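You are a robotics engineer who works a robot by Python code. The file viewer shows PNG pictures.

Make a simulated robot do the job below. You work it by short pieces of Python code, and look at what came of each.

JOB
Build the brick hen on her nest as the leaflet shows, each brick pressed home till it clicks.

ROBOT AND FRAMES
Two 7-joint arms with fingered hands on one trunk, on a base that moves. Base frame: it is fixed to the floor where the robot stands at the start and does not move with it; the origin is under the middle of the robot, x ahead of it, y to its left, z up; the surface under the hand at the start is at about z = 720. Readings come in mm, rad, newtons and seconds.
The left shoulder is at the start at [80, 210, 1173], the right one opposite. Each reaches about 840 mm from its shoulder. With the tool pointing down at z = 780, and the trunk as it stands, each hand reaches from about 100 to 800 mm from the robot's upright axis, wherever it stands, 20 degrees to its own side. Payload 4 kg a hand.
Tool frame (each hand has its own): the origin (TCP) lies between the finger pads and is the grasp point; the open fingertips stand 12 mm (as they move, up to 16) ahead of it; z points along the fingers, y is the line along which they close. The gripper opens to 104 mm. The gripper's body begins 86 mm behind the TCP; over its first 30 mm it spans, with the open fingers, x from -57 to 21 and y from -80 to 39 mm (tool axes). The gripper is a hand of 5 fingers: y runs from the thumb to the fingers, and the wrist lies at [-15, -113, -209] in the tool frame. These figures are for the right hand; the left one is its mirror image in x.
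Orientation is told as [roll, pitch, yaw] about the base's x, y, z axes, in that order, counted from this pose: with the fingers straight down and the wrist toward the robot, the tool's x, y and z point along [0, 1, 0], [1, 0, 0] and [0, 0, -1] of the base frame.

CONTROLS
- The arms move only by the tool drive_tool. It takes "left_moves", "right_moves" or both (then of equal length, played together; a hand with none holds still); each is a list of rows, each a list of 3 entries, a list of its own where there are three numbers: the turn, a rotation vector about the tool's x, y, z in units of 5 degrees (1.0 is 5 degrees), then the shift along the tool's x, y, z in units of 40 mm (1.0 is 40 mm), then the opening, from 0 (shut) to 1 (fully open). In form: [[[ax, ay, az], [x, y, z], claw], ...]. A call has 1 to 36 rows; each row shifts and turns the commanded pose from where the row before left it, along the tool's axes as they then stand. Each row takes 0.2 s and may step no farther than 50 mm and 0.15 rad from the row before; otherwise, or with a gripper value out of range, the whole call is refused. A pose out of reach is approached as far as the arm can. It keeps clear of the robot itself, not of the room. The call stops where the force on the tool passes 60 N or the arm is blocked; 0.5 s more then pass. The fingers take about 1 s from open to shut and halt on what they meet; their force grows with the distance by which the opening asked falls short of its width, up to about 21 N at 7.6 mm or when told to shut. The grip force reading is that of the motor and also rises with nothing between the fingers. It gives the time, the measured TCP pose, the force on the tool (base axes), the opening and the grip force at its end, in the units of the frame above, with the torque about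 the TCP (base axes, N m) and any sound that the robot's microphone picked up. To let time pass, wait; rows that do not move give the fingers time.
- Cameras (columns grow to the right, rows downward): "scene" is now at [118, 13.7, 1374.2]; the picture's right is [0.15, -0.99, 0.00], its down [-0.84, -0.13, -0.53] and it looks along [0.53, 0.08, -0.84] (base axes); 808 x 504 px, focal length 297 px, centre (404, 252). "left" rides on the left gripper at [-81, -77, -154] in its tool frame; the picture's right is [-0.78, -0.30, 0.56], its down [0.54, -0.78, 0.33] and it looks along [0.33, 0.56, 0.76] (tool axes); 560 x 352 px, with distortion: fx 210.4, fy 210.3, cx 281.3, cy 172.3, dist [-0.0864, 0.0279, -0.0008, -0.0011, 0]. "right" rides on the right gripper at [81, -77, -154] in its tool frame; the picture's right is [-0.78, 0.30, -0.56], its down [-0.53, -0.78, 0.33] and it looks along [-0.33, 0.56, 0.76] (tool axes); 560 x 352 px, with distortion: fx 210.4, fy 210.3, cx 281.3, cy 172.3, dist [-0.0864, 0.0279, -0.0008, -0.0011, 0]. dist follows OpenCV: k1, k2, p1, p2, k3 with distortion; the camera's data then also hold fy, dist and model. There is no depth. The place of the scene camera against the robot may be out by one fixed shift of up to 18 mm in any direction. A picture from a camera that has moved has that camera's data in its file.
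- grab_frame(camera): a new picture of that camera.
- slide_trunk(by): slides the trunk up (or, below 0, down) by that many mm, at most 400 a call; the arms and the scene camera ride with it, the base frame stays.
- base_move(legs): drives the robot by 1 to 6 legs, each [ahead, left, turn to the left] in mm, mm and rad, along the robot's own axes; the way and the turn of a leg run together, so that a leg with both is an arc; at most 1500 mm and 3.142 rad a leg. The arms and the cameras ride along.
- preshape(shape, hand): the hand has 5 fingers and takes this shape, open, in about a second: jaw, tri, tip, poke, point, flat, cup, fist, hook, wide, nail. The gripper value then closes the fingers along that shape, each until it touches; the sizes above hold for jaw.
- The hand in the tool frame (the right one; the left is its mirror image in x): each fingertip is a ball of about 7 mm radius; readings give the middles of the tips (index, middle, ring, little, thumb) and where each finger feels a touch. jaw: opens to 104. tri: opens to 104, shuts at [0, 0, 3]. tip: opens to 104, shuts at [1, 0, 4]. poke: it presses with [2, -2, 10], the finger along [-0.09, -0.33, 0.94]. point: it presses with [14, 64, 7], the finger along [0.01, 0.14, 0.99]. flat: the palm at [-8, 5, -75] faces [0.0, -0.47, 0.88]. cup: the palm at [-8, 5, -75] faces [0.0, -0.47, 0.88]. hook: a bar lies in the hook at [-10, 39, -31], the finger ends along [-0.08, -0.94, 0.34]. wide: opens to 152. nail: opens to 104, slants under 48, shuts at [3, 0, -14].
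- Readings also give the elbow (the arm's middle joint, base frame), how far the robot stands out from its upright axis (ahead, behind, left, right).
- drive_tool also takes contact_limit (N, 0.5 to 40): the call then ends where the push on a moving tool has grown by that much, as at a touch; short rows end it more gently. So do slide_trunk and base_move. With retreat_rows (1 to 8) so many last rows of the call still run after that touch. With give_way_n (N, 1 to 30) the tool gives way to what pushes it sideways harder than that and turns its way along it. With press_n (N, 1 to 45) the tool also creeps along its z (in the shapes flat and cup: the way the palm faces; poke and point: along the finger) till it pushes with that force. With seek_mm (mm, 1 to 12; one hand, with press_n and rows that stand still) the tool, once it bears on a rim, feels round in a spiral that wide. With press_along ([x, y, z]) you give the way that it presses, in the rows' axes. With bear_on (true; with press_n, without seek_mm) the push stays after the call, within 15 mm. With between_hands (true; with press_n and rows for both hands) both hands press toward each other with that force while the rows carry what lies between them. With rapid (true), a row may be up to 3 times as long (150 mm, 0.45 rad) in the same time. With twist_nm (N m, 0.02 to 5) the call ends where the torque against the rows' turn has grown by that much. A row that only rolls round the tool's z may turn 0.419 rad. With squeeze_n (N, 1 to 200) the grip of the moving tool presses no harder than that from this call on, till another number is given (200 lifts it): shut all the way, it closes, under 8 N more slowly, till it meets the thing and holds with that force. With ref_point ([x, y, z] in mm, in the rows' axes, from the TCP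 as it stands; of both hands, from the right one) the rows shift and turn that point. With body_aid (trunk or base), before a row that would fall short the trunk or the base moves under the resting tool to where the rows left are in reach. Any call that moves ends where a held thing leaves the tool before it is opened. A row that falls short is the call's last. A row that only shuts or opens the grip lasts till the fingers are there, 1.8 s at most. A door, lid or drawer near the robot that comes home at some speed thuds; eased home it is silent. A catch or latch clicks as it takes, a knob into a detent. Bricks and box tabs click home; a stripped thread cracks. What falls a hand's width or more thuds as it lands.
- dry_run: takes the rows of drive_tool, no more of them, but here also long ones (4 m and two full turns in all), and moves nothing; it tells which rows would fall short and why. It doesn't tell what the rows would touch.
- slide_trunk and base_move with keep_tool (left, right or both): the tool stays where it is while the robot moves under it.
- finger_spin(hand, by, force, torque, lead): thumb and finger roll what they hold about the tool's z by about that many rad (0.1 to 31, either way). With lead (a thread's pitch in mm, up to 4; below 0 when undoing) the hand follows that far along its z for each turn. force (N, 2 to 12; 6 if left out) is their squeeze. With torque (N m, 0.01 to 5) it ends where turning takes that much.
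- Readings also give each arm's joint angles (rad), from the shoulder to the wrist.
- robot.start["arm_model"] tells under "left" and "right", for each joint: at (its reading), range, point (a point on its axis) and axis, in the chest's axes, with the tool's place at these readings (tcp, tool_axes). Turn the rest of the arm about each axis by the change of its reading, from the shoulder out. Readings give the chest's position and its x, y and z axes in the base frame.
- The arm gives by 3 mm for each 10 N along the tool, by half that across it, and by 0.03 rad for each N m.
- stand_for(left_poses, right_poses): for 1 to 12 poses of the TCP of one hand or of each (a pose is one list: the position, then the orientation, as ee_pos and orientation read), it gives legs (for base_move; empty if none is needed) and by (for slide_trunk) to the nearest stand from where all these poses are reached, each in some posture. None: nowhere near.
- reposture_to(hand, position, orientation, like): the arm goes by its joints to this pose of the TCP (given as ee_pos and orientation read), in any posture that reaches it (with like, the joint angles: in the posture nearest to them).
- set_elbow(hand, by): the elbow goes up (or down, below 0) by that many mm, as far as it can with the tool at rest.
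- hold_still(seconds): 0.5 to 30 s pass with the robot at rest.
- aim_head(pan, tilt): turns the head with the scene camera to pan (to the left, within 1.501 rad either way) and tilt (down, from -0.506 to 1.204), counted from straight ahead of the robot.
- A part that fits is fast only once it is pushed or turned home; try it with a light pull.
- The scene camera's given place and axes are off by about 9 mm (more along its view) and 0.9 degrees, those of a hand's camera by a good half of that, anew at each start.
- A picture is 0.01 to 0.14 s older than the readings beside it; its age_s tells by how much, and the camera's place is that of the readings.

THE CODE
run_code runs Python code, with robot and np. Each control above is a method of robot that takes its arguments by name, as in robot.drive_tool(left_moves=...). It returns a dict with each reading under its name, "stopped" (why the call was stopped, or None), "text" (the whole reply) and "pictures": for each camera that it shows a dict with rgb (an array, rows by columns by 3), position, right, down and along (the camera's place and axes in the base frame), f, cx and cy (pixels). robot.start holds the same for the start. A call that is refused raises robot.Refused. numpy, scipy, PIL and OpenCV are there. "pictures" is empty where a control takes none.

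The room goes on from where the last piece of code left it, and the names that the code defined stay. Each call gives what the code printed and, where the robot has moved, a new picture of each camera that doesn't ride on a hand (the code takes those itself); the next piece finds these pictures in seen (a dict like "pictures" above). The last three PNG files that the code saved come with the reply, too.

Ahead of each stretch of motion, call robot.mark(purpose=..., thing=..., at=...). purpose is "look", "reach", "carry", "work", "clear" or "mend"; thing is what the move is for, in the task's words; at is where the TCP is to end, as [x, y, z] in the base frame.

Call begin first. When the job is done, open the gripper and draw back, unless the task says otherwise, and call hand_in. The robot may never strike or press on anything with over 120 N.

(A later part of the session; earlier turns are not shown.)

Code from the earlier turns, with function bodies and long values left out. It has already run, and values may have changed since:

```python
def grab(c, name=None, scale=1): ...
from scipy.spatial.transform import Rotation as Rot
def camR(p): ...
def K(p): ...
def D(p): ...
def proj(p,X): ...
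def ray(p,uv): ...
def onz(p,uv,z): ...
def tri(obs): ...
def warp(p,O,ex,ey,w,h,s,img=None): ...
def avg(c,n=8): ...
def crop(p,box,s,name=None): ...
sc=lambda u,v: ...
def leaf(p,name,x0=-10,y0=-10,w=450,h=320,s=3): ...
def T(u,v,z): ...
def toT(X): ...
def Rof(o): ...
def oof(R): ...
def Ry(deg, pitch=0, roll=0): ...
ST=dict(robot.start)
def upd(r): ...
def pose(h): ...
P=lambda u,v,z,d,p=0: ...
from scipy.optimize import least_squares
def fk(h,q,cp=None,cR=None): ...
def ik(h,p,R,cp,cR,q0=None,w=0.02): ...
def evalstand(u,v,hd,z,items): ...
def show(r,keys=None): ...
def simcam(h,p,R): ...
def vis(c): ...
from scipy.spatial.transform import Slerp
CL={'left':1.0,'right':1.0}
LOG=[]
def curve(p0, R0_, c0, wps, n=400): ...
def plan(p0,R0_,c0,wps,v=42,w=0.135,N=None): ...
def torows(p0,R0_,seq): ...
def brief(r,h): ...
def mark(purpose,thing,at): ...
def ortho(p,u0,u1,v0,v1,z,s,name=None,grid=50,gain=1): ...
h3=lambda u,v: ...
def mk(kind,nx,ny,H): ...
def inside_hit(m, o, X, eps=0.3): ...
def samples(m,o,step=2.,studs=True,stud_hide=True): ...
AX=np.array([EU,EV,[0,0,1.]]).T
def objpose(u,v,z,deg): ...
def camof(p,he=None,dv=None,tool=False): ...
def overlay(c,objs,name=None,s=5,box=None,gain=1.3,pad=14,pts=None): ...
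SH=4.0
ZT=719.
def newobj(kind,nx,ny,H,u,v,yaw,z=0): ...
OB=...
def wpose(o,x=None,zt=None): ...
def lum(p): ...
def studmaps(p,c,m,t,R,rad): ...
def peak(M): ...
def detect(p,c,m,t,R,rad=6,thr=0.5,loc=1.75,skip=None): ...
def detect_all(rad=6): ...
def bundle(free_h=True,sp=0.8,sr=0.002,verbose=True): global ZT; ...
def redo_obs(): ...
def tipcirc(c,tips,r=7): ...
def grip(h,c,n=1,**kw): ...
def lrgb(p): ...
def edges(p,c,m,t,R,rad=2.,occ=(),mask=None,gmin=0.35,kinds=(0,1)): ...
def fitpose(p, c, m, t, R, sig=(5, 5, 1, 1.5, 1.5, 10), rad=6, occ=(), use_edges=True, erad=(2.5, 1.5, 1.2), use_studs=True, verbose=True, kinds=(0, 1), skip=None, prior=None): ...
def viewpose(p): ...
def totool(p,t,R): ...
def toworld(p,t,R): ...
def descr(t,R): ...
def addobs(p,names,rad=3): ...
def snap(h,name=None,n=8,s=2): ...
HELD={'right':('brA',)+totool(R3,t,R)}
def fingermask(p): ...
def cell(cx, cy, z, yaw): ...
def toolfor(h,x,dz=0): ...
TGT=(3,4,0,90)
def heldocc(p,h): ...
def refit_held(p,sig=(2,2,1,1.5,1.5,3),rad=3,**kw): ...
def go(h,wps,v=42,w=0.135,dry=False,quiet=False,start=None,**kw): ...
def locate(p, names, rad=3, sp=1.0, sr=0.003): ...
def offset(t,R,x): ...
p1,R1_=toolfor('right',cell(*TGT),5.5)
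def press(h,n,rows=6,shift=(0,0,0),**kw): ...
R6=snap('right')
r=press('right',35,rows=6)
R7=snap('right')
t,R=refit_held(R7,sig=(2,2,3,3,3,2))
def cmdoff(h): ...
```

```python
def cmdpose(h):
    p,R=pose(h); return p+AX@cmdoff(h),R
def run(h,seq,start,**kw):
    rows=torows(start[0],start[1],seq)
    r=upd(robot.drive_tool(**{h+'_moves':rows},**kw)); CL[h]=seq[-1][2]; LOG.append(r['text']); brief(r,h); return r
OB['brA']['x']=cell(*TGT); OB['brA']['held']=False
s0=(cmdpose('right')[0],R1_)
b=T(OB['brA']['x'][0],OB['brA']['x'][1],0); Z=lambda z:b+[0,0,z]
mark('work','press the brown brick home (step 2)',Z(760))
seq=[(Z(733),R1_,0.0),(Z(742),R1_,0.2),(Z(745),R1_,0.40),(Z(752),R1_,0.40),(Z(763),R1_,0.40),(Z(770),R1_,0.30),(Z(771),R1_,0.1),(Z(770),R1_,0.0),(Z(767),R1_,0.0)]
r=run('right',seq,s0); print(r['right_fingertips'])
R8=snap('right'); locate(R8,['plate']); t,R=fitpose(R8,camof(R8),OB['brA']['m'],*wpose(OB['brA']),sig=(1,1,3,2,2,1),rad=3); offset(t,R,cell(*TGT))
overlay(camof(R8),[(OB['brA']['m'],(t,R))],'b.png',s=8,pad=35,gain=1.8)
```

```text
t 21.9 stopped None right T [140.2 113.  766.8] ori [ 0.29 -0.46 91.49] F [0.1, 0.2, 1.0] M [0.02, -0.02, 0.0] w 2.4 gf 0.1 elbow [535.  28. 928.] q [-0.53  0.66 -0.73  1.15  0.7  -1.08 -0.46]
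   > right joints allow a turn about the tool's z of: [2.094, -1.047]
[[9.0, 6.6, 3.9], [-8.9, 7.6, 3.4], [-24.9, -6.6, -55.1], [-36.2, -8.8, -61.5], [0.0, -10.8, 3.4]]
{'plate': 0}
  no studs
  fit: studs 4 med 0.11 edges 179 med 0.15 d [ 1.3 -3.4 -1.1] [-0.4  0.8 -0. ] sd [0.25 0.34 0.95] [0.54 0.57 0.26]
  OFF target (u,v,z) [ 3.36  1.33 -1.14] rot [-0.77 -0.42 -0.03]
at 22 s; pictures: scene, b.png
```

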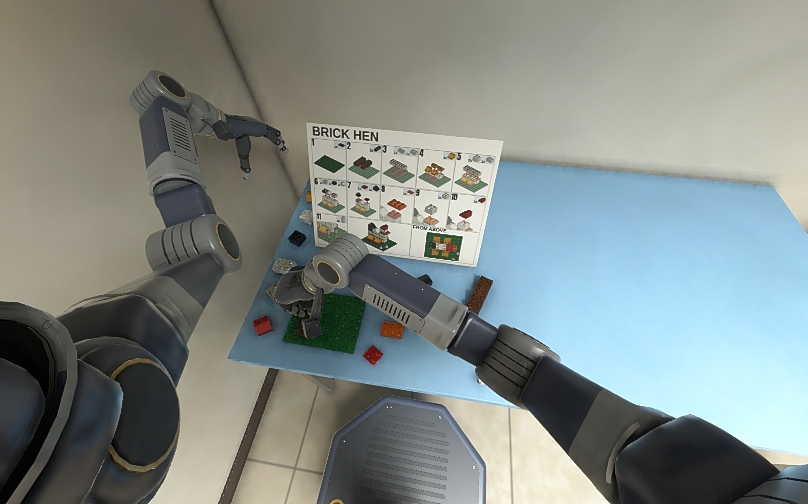

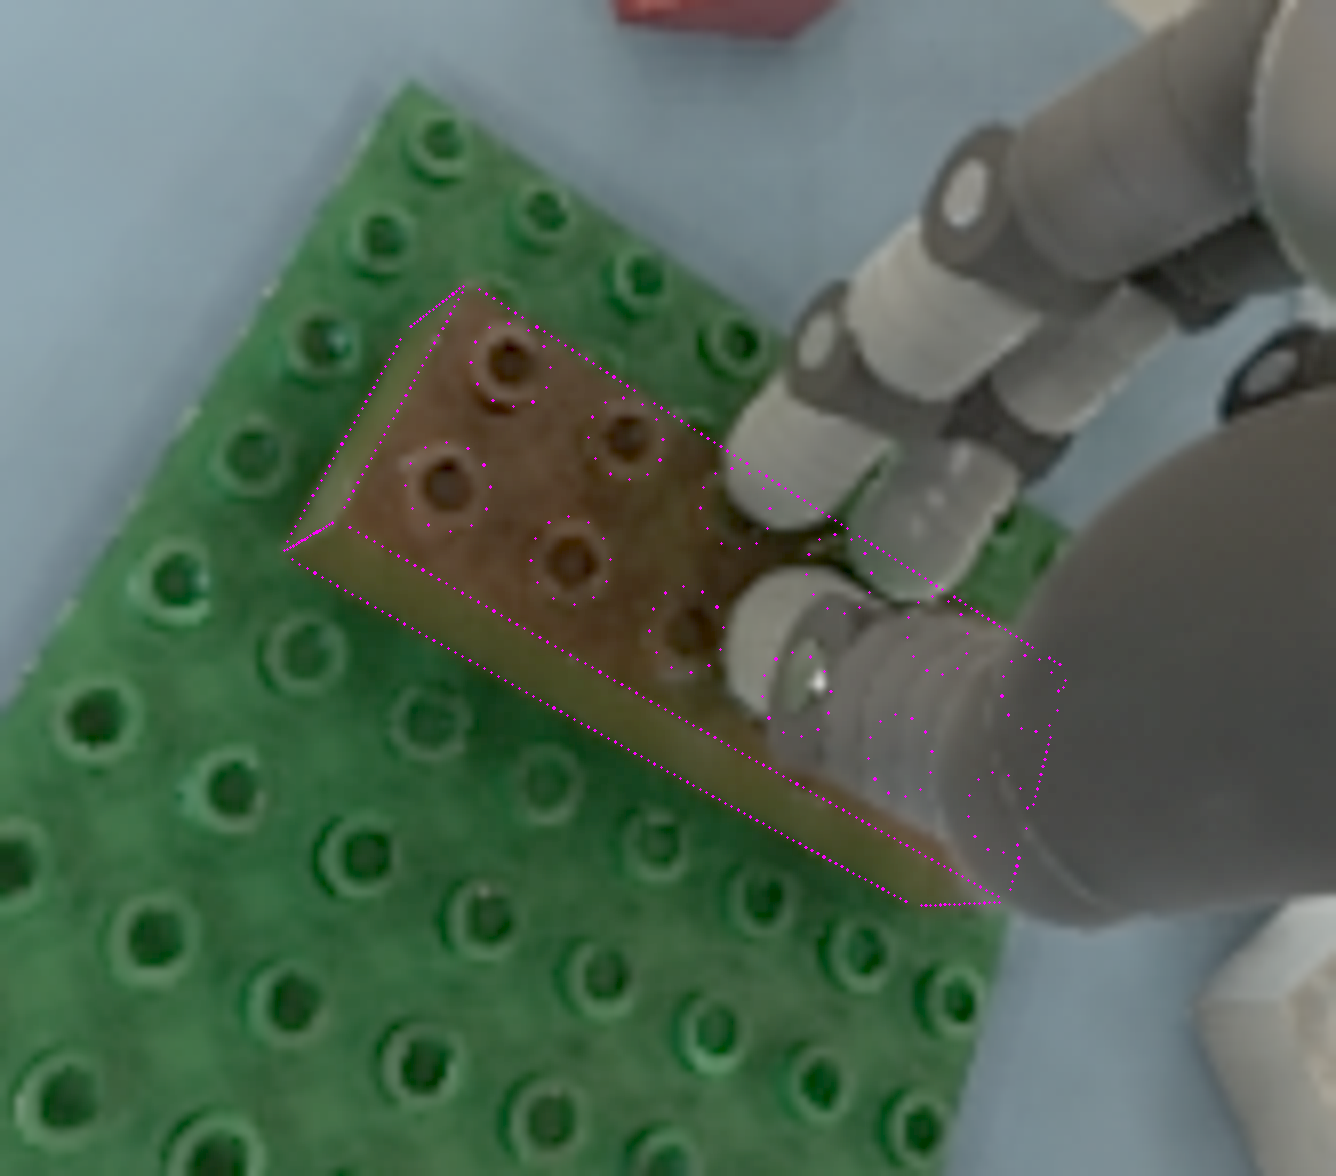

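```python
PLACED={'brA':TGT}
def sync():
    for n,tg in PLACED.items(): OB[n]['x']=cell(*tg); OB[n]['held']=False
def track(p,rad=7,extra=()):
    # find the plate (and what is built on it) in this view; the view's height and tilt are corrected too
    names=['plate']+list(PLACED); x0=OB['plate']['x'].copy()
    for k,rr in enumerate((rad,2.0,1.2)):
        c=camof(p); mask=fingermask(p); S=[]; UV=[]; cnt={}
        for n in (names if k else names[:1])+list(extra)*(k>0):
            t,R=wpose(OB[n]); m=OB[n]['m']; Sw=(m['studs']+[0,0,SH])@R.T+t; uv=proj(c,Sw).round().astype(int)
            sk=mask[np.clip(uv[:,1],0,351),np.clip(uv[:,0],0,559)].copy()
            for m2,(t2,R2_) in p.get('occ',[])+[(OB[j]['m'],wpose(OB[j])) for j in PLACED if j!=n]:
                if n=='plate' or t2[2]>=t[2]-1: sk|=inside_hit(m2,R2_.T@(c['position']-t2),(Sw-t2)@R2_,eps=-3)
            if n in p.get('ignore',()): continue
            ob=detect(p,c,m,t,R,rad=rr,skip=sk,thr=0.6); cnt[n]=len(ob)
            pt,pR=wpose(OB['plate'])
            for a in ob:
                X=(a[0]+[0,0,SH])@R.T+t; S.append(np.r_[X,0] if n in extra else np.r_[pR.T@(X-pt),1]); UV.append(a[1])
        if len(S)<3: print('  plate not seen',cnt); return
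        S=np.array(S); UV=np.array(UV)
        def f(x,raw=False):
            pt,pR=objpose(x[0],x[1],ZT,x[2]); X=np.where(S[:,3:]>0,S[:,:3]@pR.T+pt,S[:,:3])
            r=(proj(camof(p,dv=x[3:]),X)-UV).ravel()
            if raw: return r
            r=r/(0.25 if k else 0.6); return np.r_[np.sign(r)*np.sqrt(2*np.log1p(r*r/2)),(x[:3]-x0[[0,1,3]])/[3,3,2],x[3:6]/0.7,x[6:]/0.002]
        x=least_squares(f,np.r_[OB['plate']['x'][[0,1,3]],p.get('dv',np.zeros(6))],x_scale=[1,1,.3,1,1,1,.003,.003,.003]).x
        OB['plate']['x'][[0,1,3]]=x[:3]; p['dv']=x[3:]; sync()
    p['plate']=OB['plate']['x'].copy()
    print('  plate',OB['plate']['x'].round(2),'moved',(OB['plate']['x']-x0)[[0,1,3]].round(2),{k:v for k,v in cnt.items() if v},'med %.2f'%np.median(abs(f(x,True))),'dv',(x[3:6]@AX).round(1),np.degrees(x[6:]@AX).round(2))
R8['ignore']=['brA']; R8['obs']={}; track(R8)
def height(p,n,**kw):
    occ=[(OB[j]['m'],wpose(OB[j])) for j in PLACED if j!=n and OB[j]['x'][2]>=OB[n]['x'][2]]
    t,R=fitpose(p,camof(p),OB[n]['m'],*wpose(OB[n]),sig=(.3,.3,3,1,1,.5),rad=3,occ=occ,**kw); offset(t,R,OB[n]['x']); return t,R
t,R=height(R8,'brA')
```

```text
plate [ 1.7568e+02  1.1294e+02  0.0000e+00 -1.0000e-02] moved [ 4.53  0.51 -0.21] {'plate': 50} med 0.07 dv [-0.2 -0.   0.2] [0.02 0.01 0.  ]
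  fit: studs 5 med 0.12 edges 176 med 0.21 d [0.2 0.2 2.4] [-0.2 -0.1  0.1] sd [0.18 0.22 0.69] [0.46 0.44 0.21]
  OFF target (u,v,z) [-0.22  0.24  2.43] rot [ 0.07 -0.23  0.1 ]
at 22 s; pictures: none, as the robot has not moved
```

```python
o=OB['brA']['x']; d=np.array([o[0],o[1],763.5])-toT(viewpose(R8)[0]); print(d)
go('right',[(viewpose(R8)[0]+AX@d,R1_,0.0)],start=viewpose(R8),quiet=True)
r=press('right',45,rows=8)
R9=snap('right'); R9['ignore']=['brA']; track(R9,3); t,R=height(R9,'brA')
overlay(camof(R9),[(OB['brA']['m'],(t,R))],'b.png',s=8,pad=35,gain=1.8)
```

```text
[ 3.67503797  0.04231141 -3.5       ]
t 24.7 stopped None right T [138.8 114.4 755.2] ori [ 0.17 -1.95 91.03] F [-4.2, -5.1, 44.5] M [-0.04, 0.26, -0.09] w 0.1 gf 11.5 elbow [535.  24. 926.] q [-0.54  0.65 -0.72  1.11  0.72 -1.01 -0.51]
   > right joints allow a turn about the tool's z of: [2.269, -1.047]
   > heard: click
   tips [[7.9, -4.6, 2.1], [-9.9, -8.3, -2.3], [-1.5, 1.6, 0.4]]
  plate [173.23 113.72   0.    -0.47] moved [-2.44  0.78 -0.46] {'plate': 48} med 0.08 dv [ 0.1 -0.  -0.2] [0.03 0.03 0.  ]
  fit: studs 4 med 0.08 edges 179 med 0.25 d [ 0.2  0.1 -0.1] [-0.1 -0.2 -0. ] sd [0.18 0.24 0.65] [0.47 0.44 0.22]
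  OFF target (u,v,z) [-0.12  0.21 -0.09] rot [ 0.17 -0.07 -0.02]
at 25 s; pictures: scene, b.png
```

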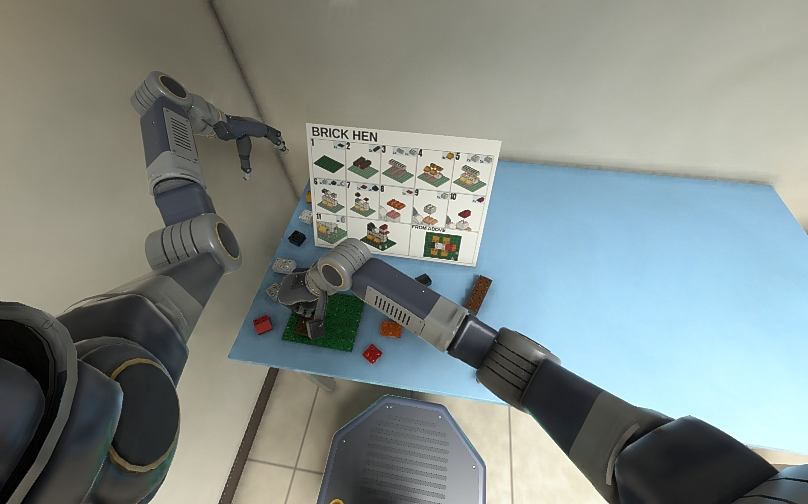

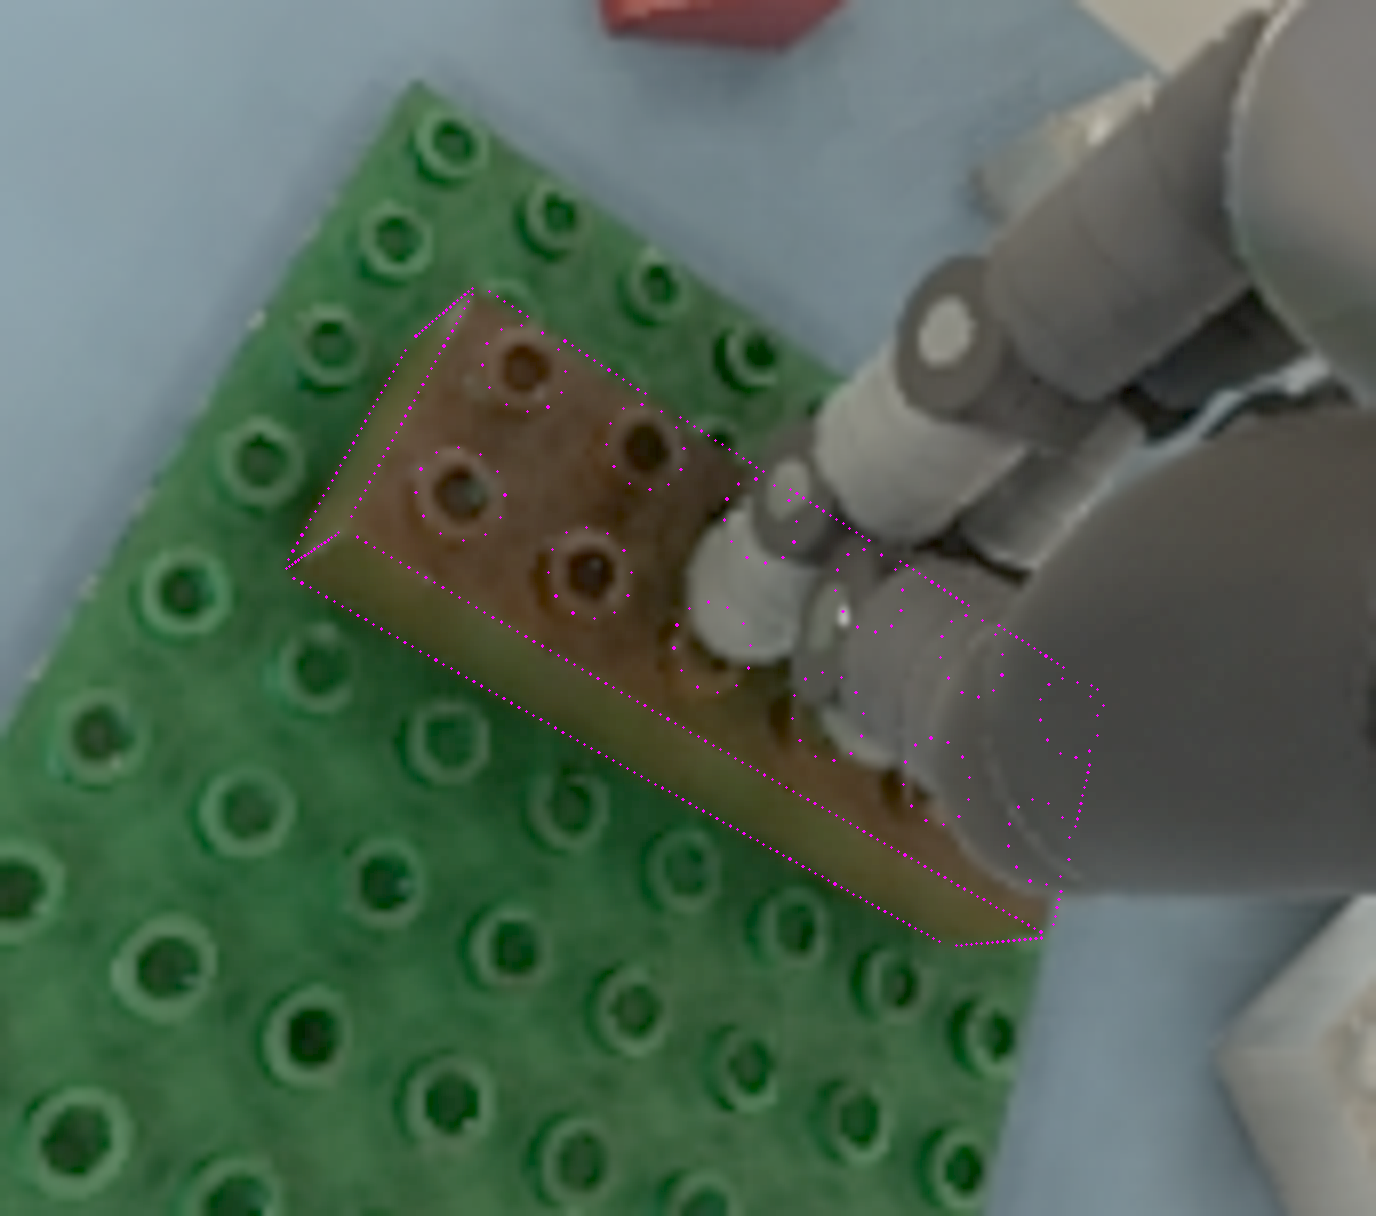

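```python
CMDR={'right':R1_,'left':Ry(-25)}
def cmdpose(h):
    d=robot.dry_run(**{h+'_moves':[[[0,0,0],[0,0,0],CL[h]]]}); k=[k for k in d if 'fingertips' in k][0]
    return (np.array(d[k])-np.array(ST[h+'_fingertips'])@CMDR[h].T).mean(0),CMDR[h]
_go=go
def go(h,wps,start=None,**kw):
    r=_go(h,wps,start=cmdpose(h) if start is None else start,**kw)
    if r is not None: CMDR[h]=wps[-1][1]
    return r
def run(h,seq,start=None,**kw):
    start=cmdpose(h) if start is None else start
    rows=torows(start[0],start[1],seq)
    r=upd(robot.drive_tool(**{h+'_moves':rows},**kw)); CL[h]=seq[-1][2]; CMDR[h]=seq[-1][1]; LOG.append(r['text']); brief(r,h); return r
def close_at(h,p,R,tol=0.7,**kw):
    # shut the fingers; what the arm missed is made up in the same move
    q,Q=pose(h); e=p-q
    if np.linalg.norm(e)>tol: r=run(h,[(p,Q,CL[h]*0.85),(p,Q,0.0)],start=(q,Q),**kw); CMDR[h]=R; 
    r=grip(h,0.0,**kw) if (np.linalg.norm(e)<=tol or ST[h+'_gripper_force']<15) else r
    print('   tips',[r[h+'_fingertips'][i] for i in (0,1,4)]); return r
o=OB['brB']['x']; Rg=Ry(o[3]); pg=T(o[0],o[1],738.3)+Rg[:,1]*1.3
mark('reach','second brown 2x6 brick (step 2)',pg)
p0,R0_=cmdpose('right'); print(toT(p0))
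go('right',[(T(142,113,800),R0_,0.0),(T(330,170,815),Ry(80),0.4),(pg+[0,0,65],Rg,0.52),(pg,Rg,0.48)])
close_at('right',pg,Rg)
OB['brB']['held']=True
RA=snap('right'); t,R=fitpose(RA,camof(RA),OB['brB']['m'],*wpose(OB['brB']),sig=(3,4,.7,.7,.7,5),rad=5); HELD['right']=('brB',)+totool(RA,t,R); print(descr(t,R),HELD['right'][1].round(2))
overlay(camof(RA),[(OB['brB']['m'],(t,R))],'b.png',s=6,pad=35,gain=1.4); crop(RA,(0,0,560,352),2,'r.png')
```

```text
[142.3 112.  729.7]
t 27.7 stopped None right T [512.8 226.7 738.7] ori [-0.17  0.23 70.06] F [-0.1, 0.1, -0.5] M [-0.03, 0.05, 0.01] w 50.1 gf 0.0 elbow [637. -89. 875.] q [ 0.38  0.21 -0.41  1.56  0.68 -1.49 -1.16]
   > right joints allow a turn about the tool's z of: [2.618, -2.618]
   err [0.  1.2 0.4] [ 0.23 -0.17 -0.23]
t 29.2 stopped None right T [512.2 226.  737.7] ori [-0.17  0.23 70.06] F [0.2, 0.2, 1.0] M [0.02, 0.03, 0.0] w 28.3 gf 20.5 elbow [634. -95. 874.] q [ 0.39  0.2  -0.4   1.56  0.68 -1.5  -1.17]
   > right_touch: [[8.7, 15.1, 3.9], [-9.7, 15.2, 3.1], -, -, [0.6, -16.6, 2.7]]
   > right joints allow a turn about the tool's z of: [2.618, -2.618]
   tips [[8.2, 20.1, 4.3], [-8.6, 20.8, 2.9], [0.9, -21.9, 3.6]]
  fit: studs 9 med 0.13 edges 148 med 0.20 d [ 0.6  1.1 -1.1] [-0.7 -0.2  0.5] sd [0.2  0.23 0.35] [0.39 0.33 0.22]
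T [513.2 226.  719.2] rpy [-0.68 -0.19 70.36] [-0.31 -0.82 18.49]
at 29 s; pictures: scene, b.png, r.png
```

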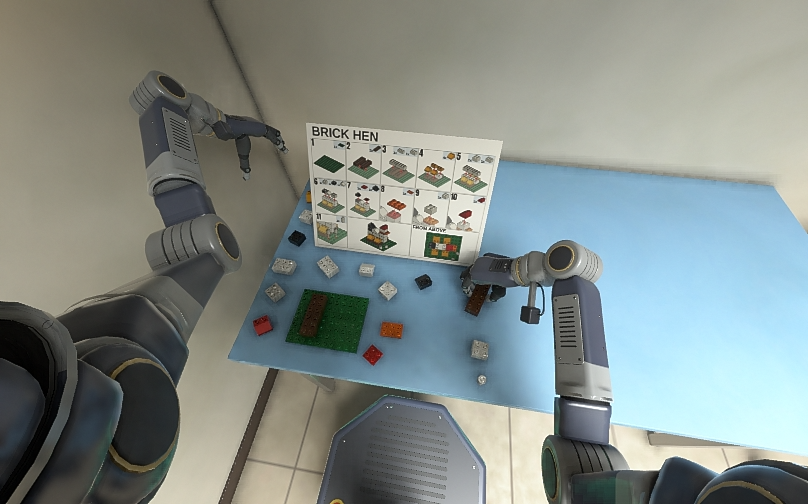

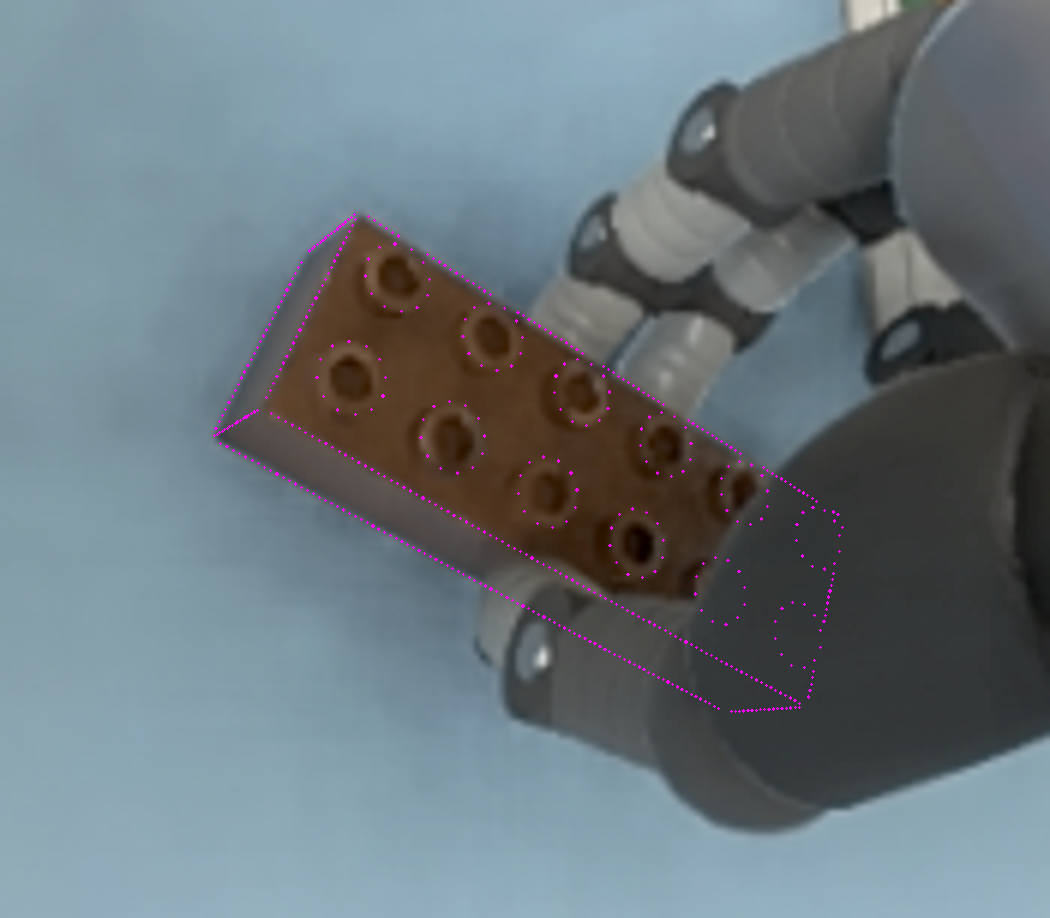

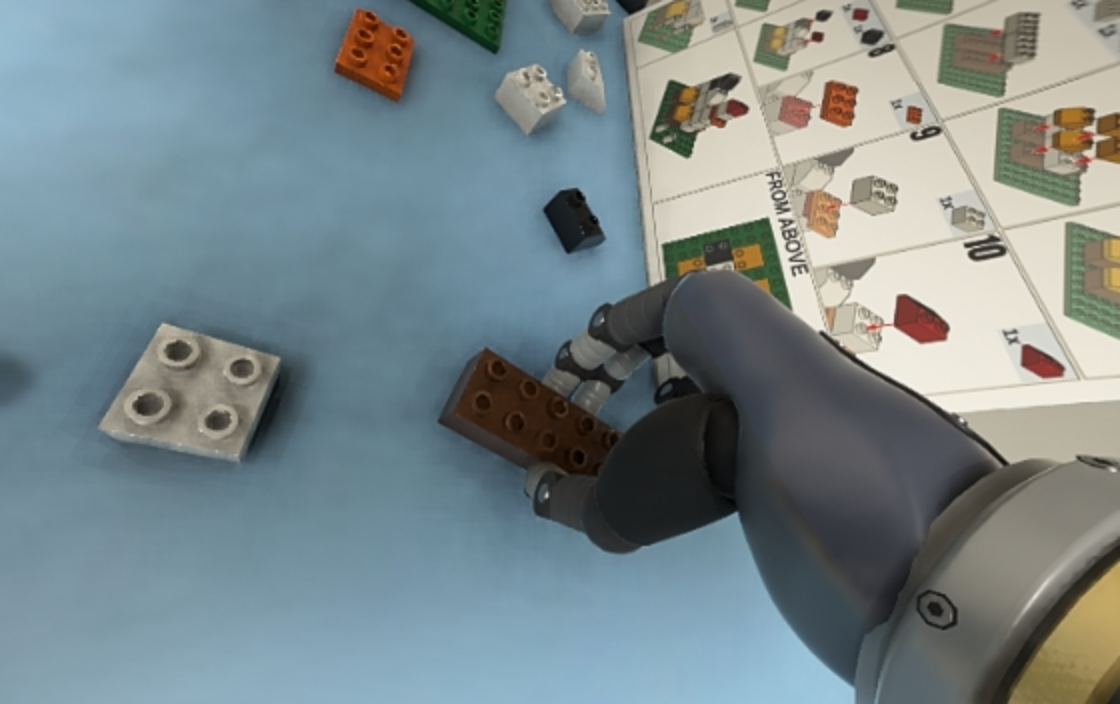

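```python
def hover_check(h,tg,name='b.png',rad=7,sig=(2,2,1,1.5,1.5,3),extra=(),**kw):
    p=snap(h); heldocc(p,h); track(p,rad,extra); t,R=refit_held(p,sig=sig,**kw); offset(t,R,cell(*tg)); n=HELD[h][0]
    if name:
        c=camof(p); A=proj(c,np.array([t,wpose(OB['plate'])[0]])); cx,cy=A[0]; box=(int(max(0,cx-100)),int(max(0,cy-75)),int(min(560,cx+100)),int(min(352,cy+110)))
        overlay(c,[(OB[n]['m'],(t,R))]+[(OB[k]['m'],wpose(OB[k])) for k in ['plate']+list(PLACED)[-2:]],name,s=6,box=box,gain=1.6)
    return p
TGT=(6,4,0,90)
p1,R1_=toolfor('right',cell(*TGT),22)
mark('carry','second brown 2x6 brick (step 2)',toolfor('right',cell(*TGT))[0])
p0,R0_=cmdpose('right')
go('right',[(p0+[0,0,65],R0_,None),(T(350,160,815),Ry(80),None),(p1+[0,0,40],R1_,None),(p1,R1_,None)])
RB=hover_check('right',TGT,rad=7.5)
```

```text
t 32.0 stopped None right T [188.4 113.5 765.1] ori [ 6.000e-02 -3.400e-01  8.925e+01] F [0.4, -0.5, -0.1] M [0.01, 0.04, 0.01] w 25.1 gf 20.7 elbow [570.   4. 906.] q [-0.38  0.52 -0.74  1.35  0.64 -1.15 -0.48]
   > right_touch: [[8.4, 14.8, 4.4], [-7.9, 16.0, 2.7], -, -, [0.0, -17.3, 3.0]]
   > right joints allow a turn about the tool's z of: [2.269, -1.571]
   err [-0.2  0.2 -2.1] [ 0.11  0.04 -0.03]
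  plate [180.46 113.72   0.     0.39] moved [7.23 0.01 0.86] {'plate': 35, 'brA': 6} med 0.08 dv [-0.4 -0.   0.4] [ 0.05 -0.04 -0.  ]
  fit: studs 9 med 0.17 edges 147 med 0.15 d [0.1 0.  0. ] [-0.4 -0.2  0.7] sd [0.21 0.24 0.34] [0.42 0.35 0.22]
  held brB in tool [-0.44 -0.8  18.47] world T [188.7 113.9 747. ] rpy [-0.6  -0.19 90.27]
  OFF target (u,v,z) [-7.75  0.05 20.32] rot [ 0.2  -0.6  -0.12]
at 32 s; pictures: scene, b.png
```

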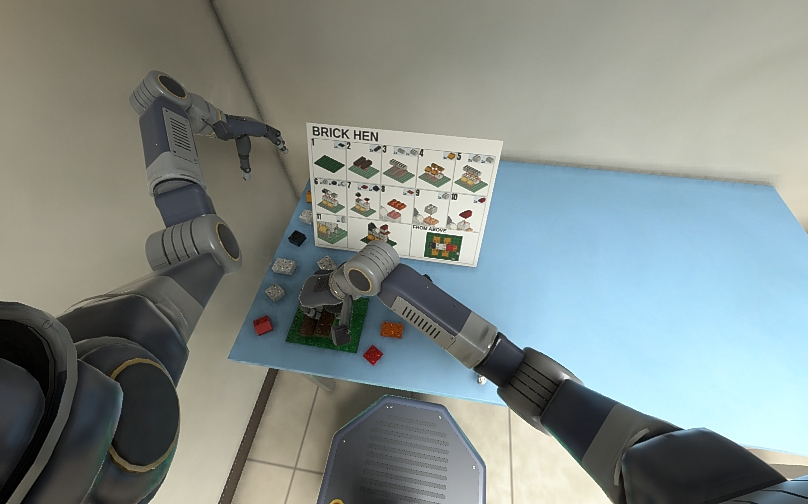

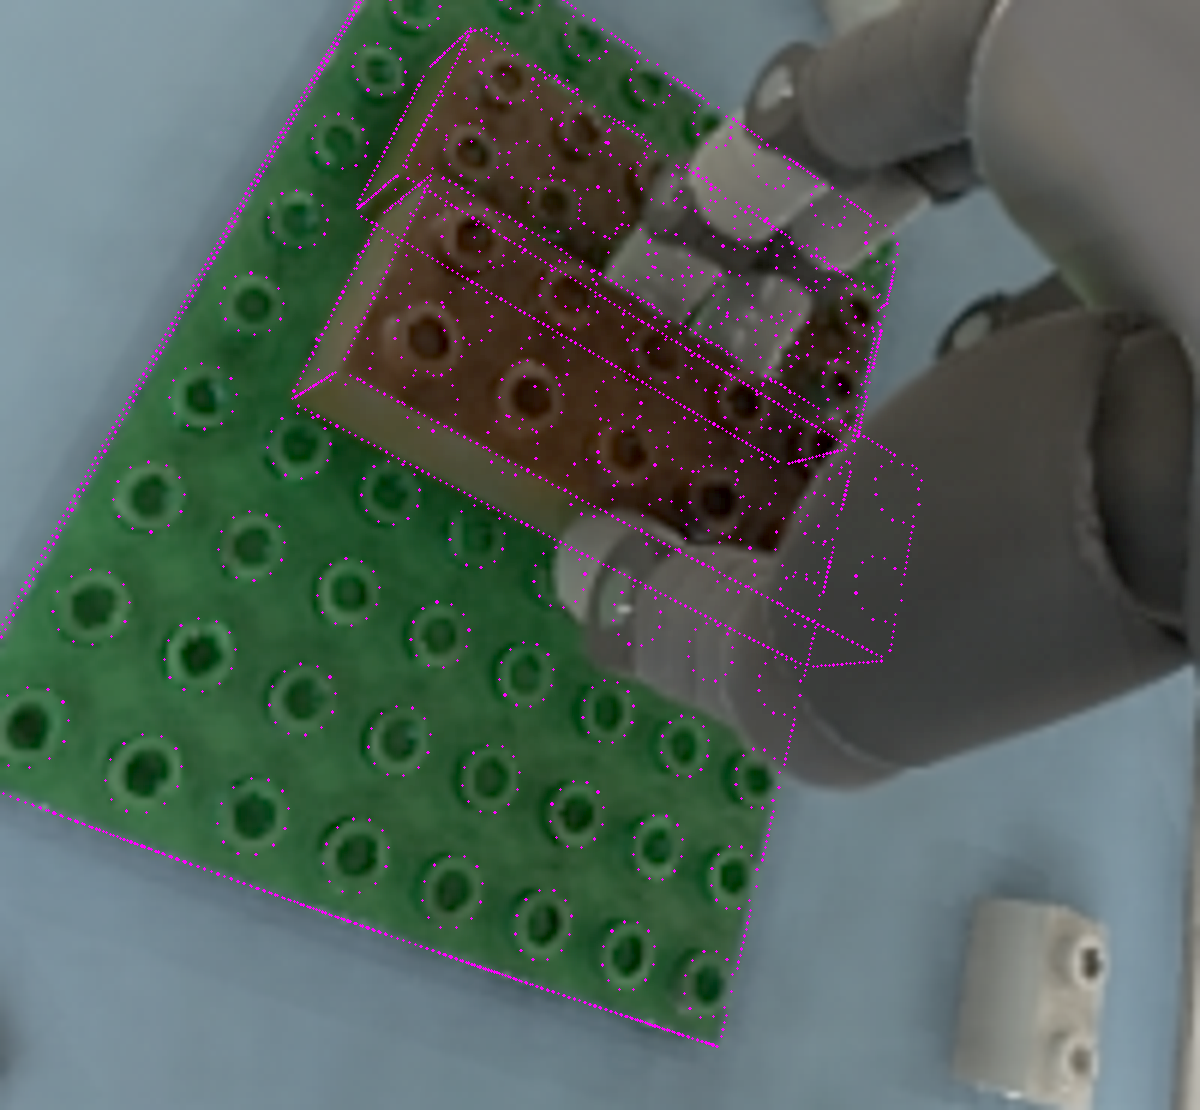

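```python
p1,R1_=toolfor('right',cell(*TGT),4.5); vp=viewpose(RB)
go('right',[(p1+[0,0,15],R1_,None),(p1+[0,0,9],R1_,None),(p1,R1_,None)],v=9,start=vp)
RC=hover_check('right',TGT,name=None,rad=3,sig=(1,1,.5,1,1,1))
```

```text
t 33.0 stopped None right T [196.1 113.  749.3] ori [ 0.23 -0.86 89.2 ] F [0.5, -1.3, 0.8] M [0.02, -0.01, -0.02] w 25.1 gf 21.3 elbow [581.  -6. 900.] q [-0.36  0.49 -0.74  1.34  0.64 -1.12 -0.52]
   > right_touch: [[8.2, 14.8, 4.5], [-7.6, 17.4, 2.1], -, -, [-0.2, -16.9, 3.5]]
   > right joints allow a turn about the tool's z of: [2.443, -1.571]
   err [ 0.2 -0.4 -0.4] [0.04 0.01 0.17]
  plate [181.8  113.56   0.     0.4 ] moved [ 1.34 -0.17  0.01] {'plate': 30, 'brA': 7} med 0.08 dv [-0.1  0.   1.4] [ 0.    0.01 -0.  ]
  fit: studs 9 med 0.13 edges 146 med 0.16 d [0.1 0.  0. ] [ 0.  -0.2 -0. ] sd [0.19 0.24 0.29] [0.43 0.33 0.22]
  held brB in tool [-0.51 -0.78 18.47] world T [196.6 113.5 732.2] rpy [ 1.000e-02 -2.100e-01  9.018e+01]
  OFF target (u,v,z) [-1.24 -0.18  5.55] rot [ 0.21  0.01 -0.22]
at 33 s; pictures: scene
```

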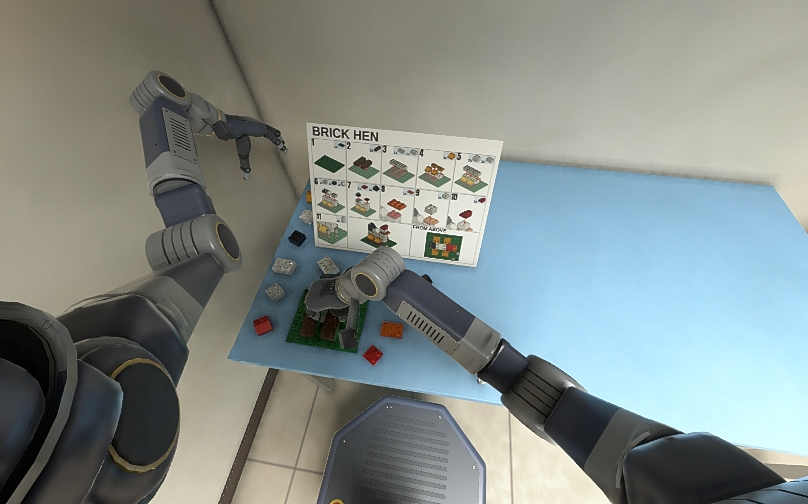

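```python
mark('work','press the second brown brick home (step 2)',toolfor('right',cell(*TGT))[0])
p1,R1_=toolfor('right',cell(*TGT),3.2)
go('right',[(p1,R1_,None)],start=viewpose(RC),quiet=True)
r=press('right',10,rows=3)
RD=hover_check('right',TGT,name=None,rad=3,sig=(1,1,2,1.5,1.5,1))
```

```text
t 34.3 stopped None right T [195.1 112.7 749.7] ori [-6.000e-02 -1.720e+00  8.977e+01] F [-1.4, -1.9, 10.2] M [0.33, -0.2, -0.03] w 24.9 gf 20.8 elbow [581.  -6. 902.] q [-0.35  0.48 -0.74  1.34  0.65 -1.1  -0.55]
   > right_touch: [[8.6, 15.0, 4.2], [-8.1, 15.2, 3.0], -, -, [0.1, -17.3, 3.2]]
   > right joints allow a turn about the tool's z of: [2.618, -1.571]
   tips [[9.0, 19.4, 3.8], [-7.7, 18.4, 2.8], [1.0, -21.1, 3.8]]
  plate [180.42 112.71   0.     0.35] moved [-1.38 -0.84 -0.05] {'plate': 30, 'brA': 7} med 0.08 dv [ 0.1  0.  -0.1] [ 0.   -0.03 -0.  ]
  fit: studs 9 med 0.13 edges 147 med 0.18 d [ 0.1 -0.1  0.1] [ 0.3 -0.5  0.1] sd [0.21 0.27 0.37] [0.48 0.36 0.22]
  held brB in tool [-0.58 -0.92 18.41] world T [195.6 113.3 731.2] rpy [ 1.1  -1.03 90.8 ]
  OFF target (u,v,z) [-0.87  0.49  4.51] rot [1.02 1.11 0.45]
at 34 s; pictures: scene
```

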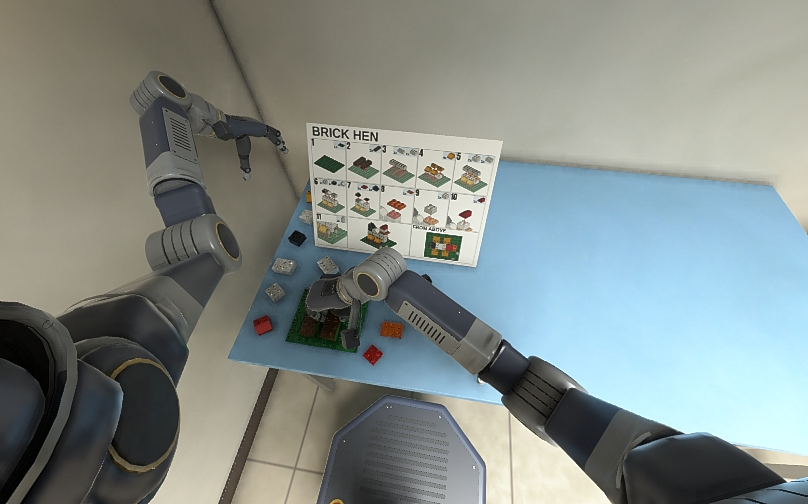

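```python
def toolfor(h,x,dz=0,tilt=(0,0)):
    n,t,R=HELD[h]; bt,bR=objpose(x[0],x[1],ZT+x[2]+dz,x[3]); bR=Rot.from_rotvec(AX@np.radians([tilt[0],tilt[1],0])).as_matrix()@bR; tR=bR@R.T
    return bt-tR@t,tR
mark('mend','second brown 2x6 brick (step 2)',toolfor('right',cell(*TGT),3)[0])
p0,R0_=cmdpose('right'); print(toT(p0))
p1,R1_=toolfor('right',cell(*TGT)+[1.2,0.5,0,0],6.5,(0,3.5))
run('right',[(np.r_[p0[:2],p1[2]],R0_,0.0),(p1,R1_,0.0)])
RE=hover_check('right',TGT,name=None,rad=4,sig=(1,1,1,1.5,1.5,1))
```

```text
[197.8 113.8 744.7]
t 35.1 stopped None right T [197.8 112.1 751.4] ori [ 0.92 -4.13 89.77] F [-0.7, 0.3, 0.9] M [0.01, 0.02, 0.02] w 24.6 gf 20.4 elbow [586. -14. 897.] q [-0.33  0.45 -0.73  1.36  0.69 -1.09 -0.59]
   > right_touch: [[9.1, 14.4, 4.0], [-8.0, 15.3, 3.2], -, -, [-0.6, -16.9, 3.2]]
   > right joints allow a turn about the tool's z of: [2.618, -1.745]
  plate [181.18 113.22   0.     0.39] moved [0.76 0.51 0.04] {'plate': 30, 'brA': 7} med 0.08 dv [-0.  -0.   0.2] [0.01 0.02 0.  ]
  fit: studs 9 med 0.16 edges 147 med 0.19 d [-0.1 -0.1  0.2] [ 0.1  0.3 -0.1] sd [0.2  0.27 0.37] [0.48 0.36 0.22]
  held brB in tool [-0.49 -0.97 18.23] world T [197.4 112.2 733.3] rpy [ 3.7   0.21 90.79]
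  OFF target (u,v,z) [ 0.21 -1.1   6.62] rot [-0.25  3.69  0.39]
at 35 s; pictures: scene
```

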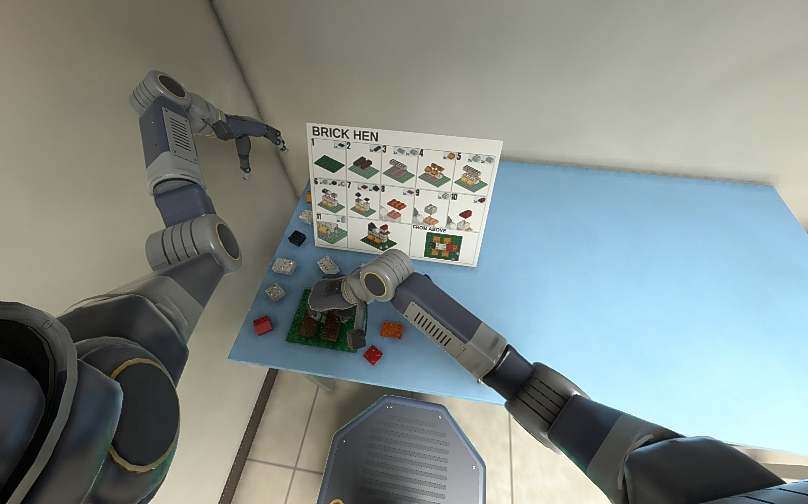

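```python
mark('carry','second brown 2x6 brick (step 2)',toolfor('right',cell(*TGT),3)[0])
p1,R1_=toolfor('right',cell(*TGT),2.6,(0,3.5))
run('right',[(p1+[0,0,3],R1_,0.0),(p1,R1_,0.0)],start=viewpose(RE))
RF=hover_check('right',TGT,name=None,rad=3,sig=(1,1,1,1.5,1.5,1))
```

```text
t 35.9 stopped None right T [196.9 113.5 748.4] ori [ 0.92 -4.3  89.25] F [-1.6, 0.1, 1.9] M [0.03, -0.03, -0.02] w 24.6 gf 20.8 elbow [585. -15. 897.] q [-0.33  0.45 -0.73  1.35  0.68 -1.07 -0.59]
   > right_touch: [[9.7, 14.6, 3.9], [-8.0, 14.7, 2.8], -, -, [-0.3, -17.3, 3.0]]
   > right joints allow a turn about the tool's z of: [2.618, -1.745]
  plate [180.83 113.28   0.     0.26] moved [-0.35  0.06 -0.13] {'plate': 31, 'brA': 7} med 0.09 dv [ 0. -0.  0.] [ 0.01 -0.07  0.  ]
  fit: studs 9 med 0.11 edges 145 med 0.23 d [-0.  -0.1 -0. ] [-0.3  0.   0.1] sd [0.21 0.28 0.37] [0.49 0.35 0.22]
  held brB in tool [-0.48 -1.02 18.24] world T [196.6 113.7 730.2] rpy [ 3.52  0.22 90.39]
  OFF target (u,v,z) [-0.23  0.39  3.47] rot [-0.24  3.52  0.12]
at 36 s; pictures: scene
```

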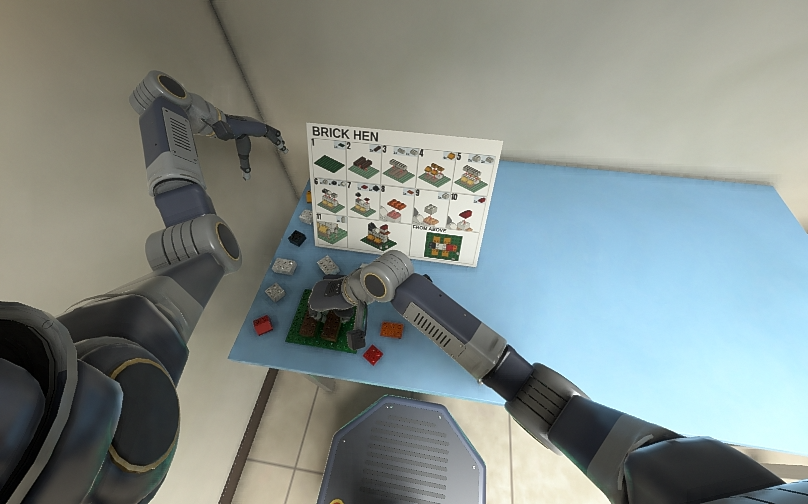

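```python
mark('work','press the second brown brick home (step 2)',T(197,113,760))
grip('right',0.335)
PLACED['brB']=TGT; sync()
p0,R0_=cmdpose('right'); o=OB['brB']['x']; Z=lambda z:T(o[0]+1,o[1],z); Rv=Ry(90.2)
Rh=Slerp([0,1],Rot.from_matrix([R0_,Rv]))(0.5).as_matrix()
run('right',[(p0+[0,0,7],R0_,0.335),(p0+[0,0,17],Rh,0.335),(Z(770),Rv,0.22),(Z(770),Rv,0.05),(Z(767),Rv,0.0),(Z(764),Rv,0.0)],start=(p0,R0_))
RG=snap('right'); RG['ignore']=['brB']; track(RG,6)
t,R=fitpose(RG,camof(RG),OB['brB']['m'],*wpose(OB['brB']),sig=(1.5,1.5,3,3,2,1.5),rad=3); offset(t,R,cell(*TGT))
overlay(camof(RG),[(OB['brB']['m'],(t,R))],'b.png',s=7,pad=35,gain=1.8)
```

```text
t 37.0 stopped None right T [198.7 113.3 747.9] ori [ 0.97 -4.13 89.14] F [-0.5, -1.2, 1.5] M [0.04, 0.0, -0.02] w 36.4 gf 0.0 elbow [585. -15. 897.] q [-0.33  0.44 -0.73  1.35  0.68 -1.07 -0.59]
   > right_touch: [-, [-7.7, 33.0, 1.4], -, -, -]
   > right joints allow a turn about the tool's z of: [2.618, -1.745]
   tips [[8.8, 24.5, 3.2], [-7.9, 23.6, 3.2], [-25.6, -3.9, -65.8], [-36.5, -6.2, -69.7], [0.4, -26.2, 3.1]]
t 39.7 stopped None right T [197.8 113.8 764. ] ori [1.100e-01 6.000e-02 9.006e+01] F [0.8, -1.2, 0.7] M [-0.02, -0.02, 0.03] w 0.1 gf 21.0 elbow [576.  -0. 905.] q [-0.36  0.51 -0.74  1.36  0.64 -1.17 -0.51]
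   > right joints allow a turn about the tool's z of: [2.443, -1.571]
  plate [179.06 113.78   0.     0.34] moved [-1.77  0.5   0.08] {'plate': 34, 'brA': 7} med 0.08 dv [ 0.1 -0.  -0.1] [-0.    0.02 -0.  ]
  fit: studs 5 med 0.09 edges 172 med 0.13 d [0.5 0.6 2.2] [-0.1 -0.   0. ] sd [0.24 0.34 0.89] [0.48 0.56 0.25]
  OFF target (u,v,z) [-0.62  0.47  2.25] rot [ 0.01 -0.07  0.04]
at 40 s; pictures: scene, b.png
```

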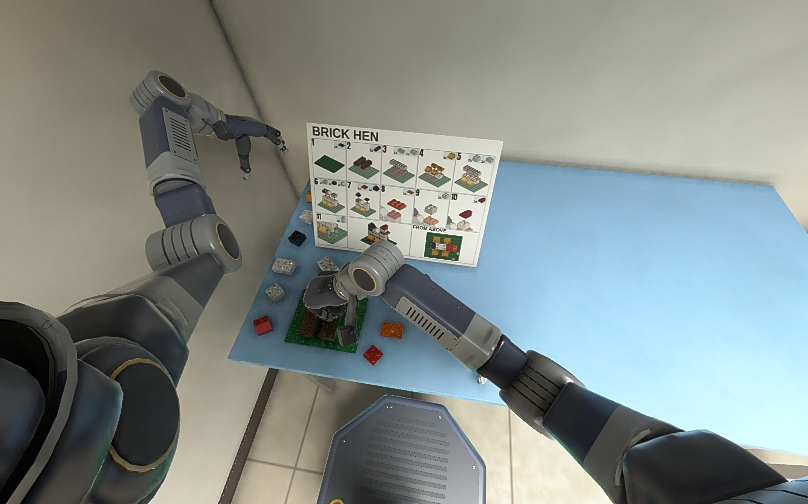

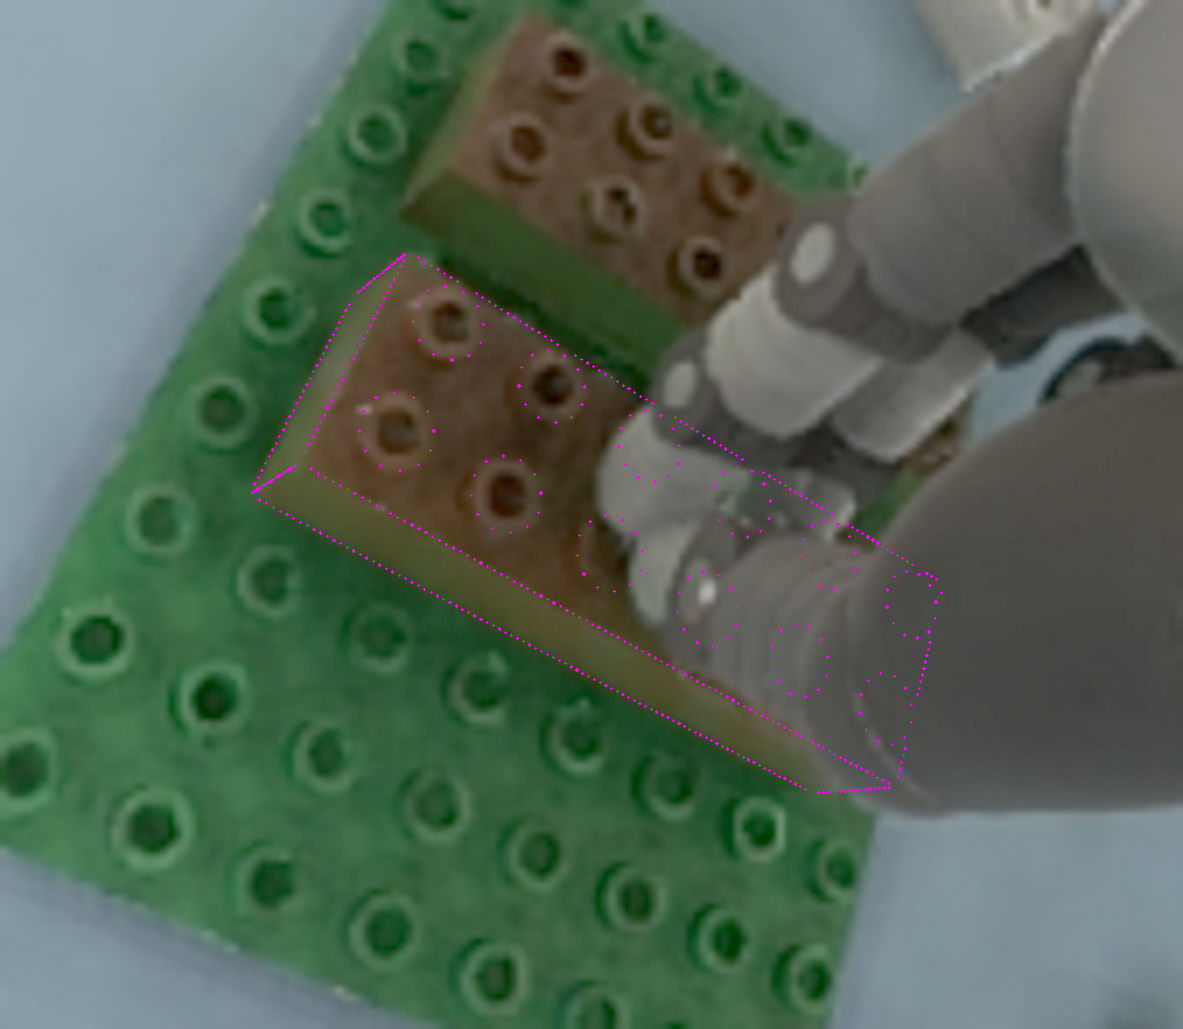

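```python
r=press('right',45,rows=7,shift=(-1.5,0,0))
RH=snap('right'); RH['ignore']=['brB']; track(RH,5); t,R=height(RH,'brB')
```

```text
t 41.6 stopped None right T [194.4 115.7 757.2] ori [-0.74 -1.26 89.89] F [-6.5, -5.6, 40.8] M [-0.04, -0.07, 0.06] w 0.1 gf 5.0 elbow [576.  -0. 905.] q [-0.37  0.5  -0.74  1.33  0.65 -1.11 -0.54]
   > right_touch: [-, [-6.3, 0.3, 5.8], -, -, -]
   > right joints allow a turn about the tool's z of: [2.793, -1.396]
   > heard: click
   tips [[8.4, -1.7, 2.6], [-9.2, 0.4, 2.1], [0.1, -0.9, 0.1]]
  plate [1.7866e+02 1.1379e+02 0.0000e+00 9.0000e-02] moved [-0.39  0.01 -0.25] {'plate': 35, 'brA': 8} med 0.09 dv [ 0.  -0.  -0.6] [-0.01  0.1   0.  ]
  fit: studs 5 med 0.10 edges 181 med 0.23 d [0.2 0.1 0.2] [ 0.2 -0.   0.1] sd [0.18 0.23 0.62] [0.45 0.42 0.22]
  OFF target (u,v,z) [-0.15  0.16  0.19] rot [0.02 0.24 0.1 ]
at 42 s; pictures: scene
```

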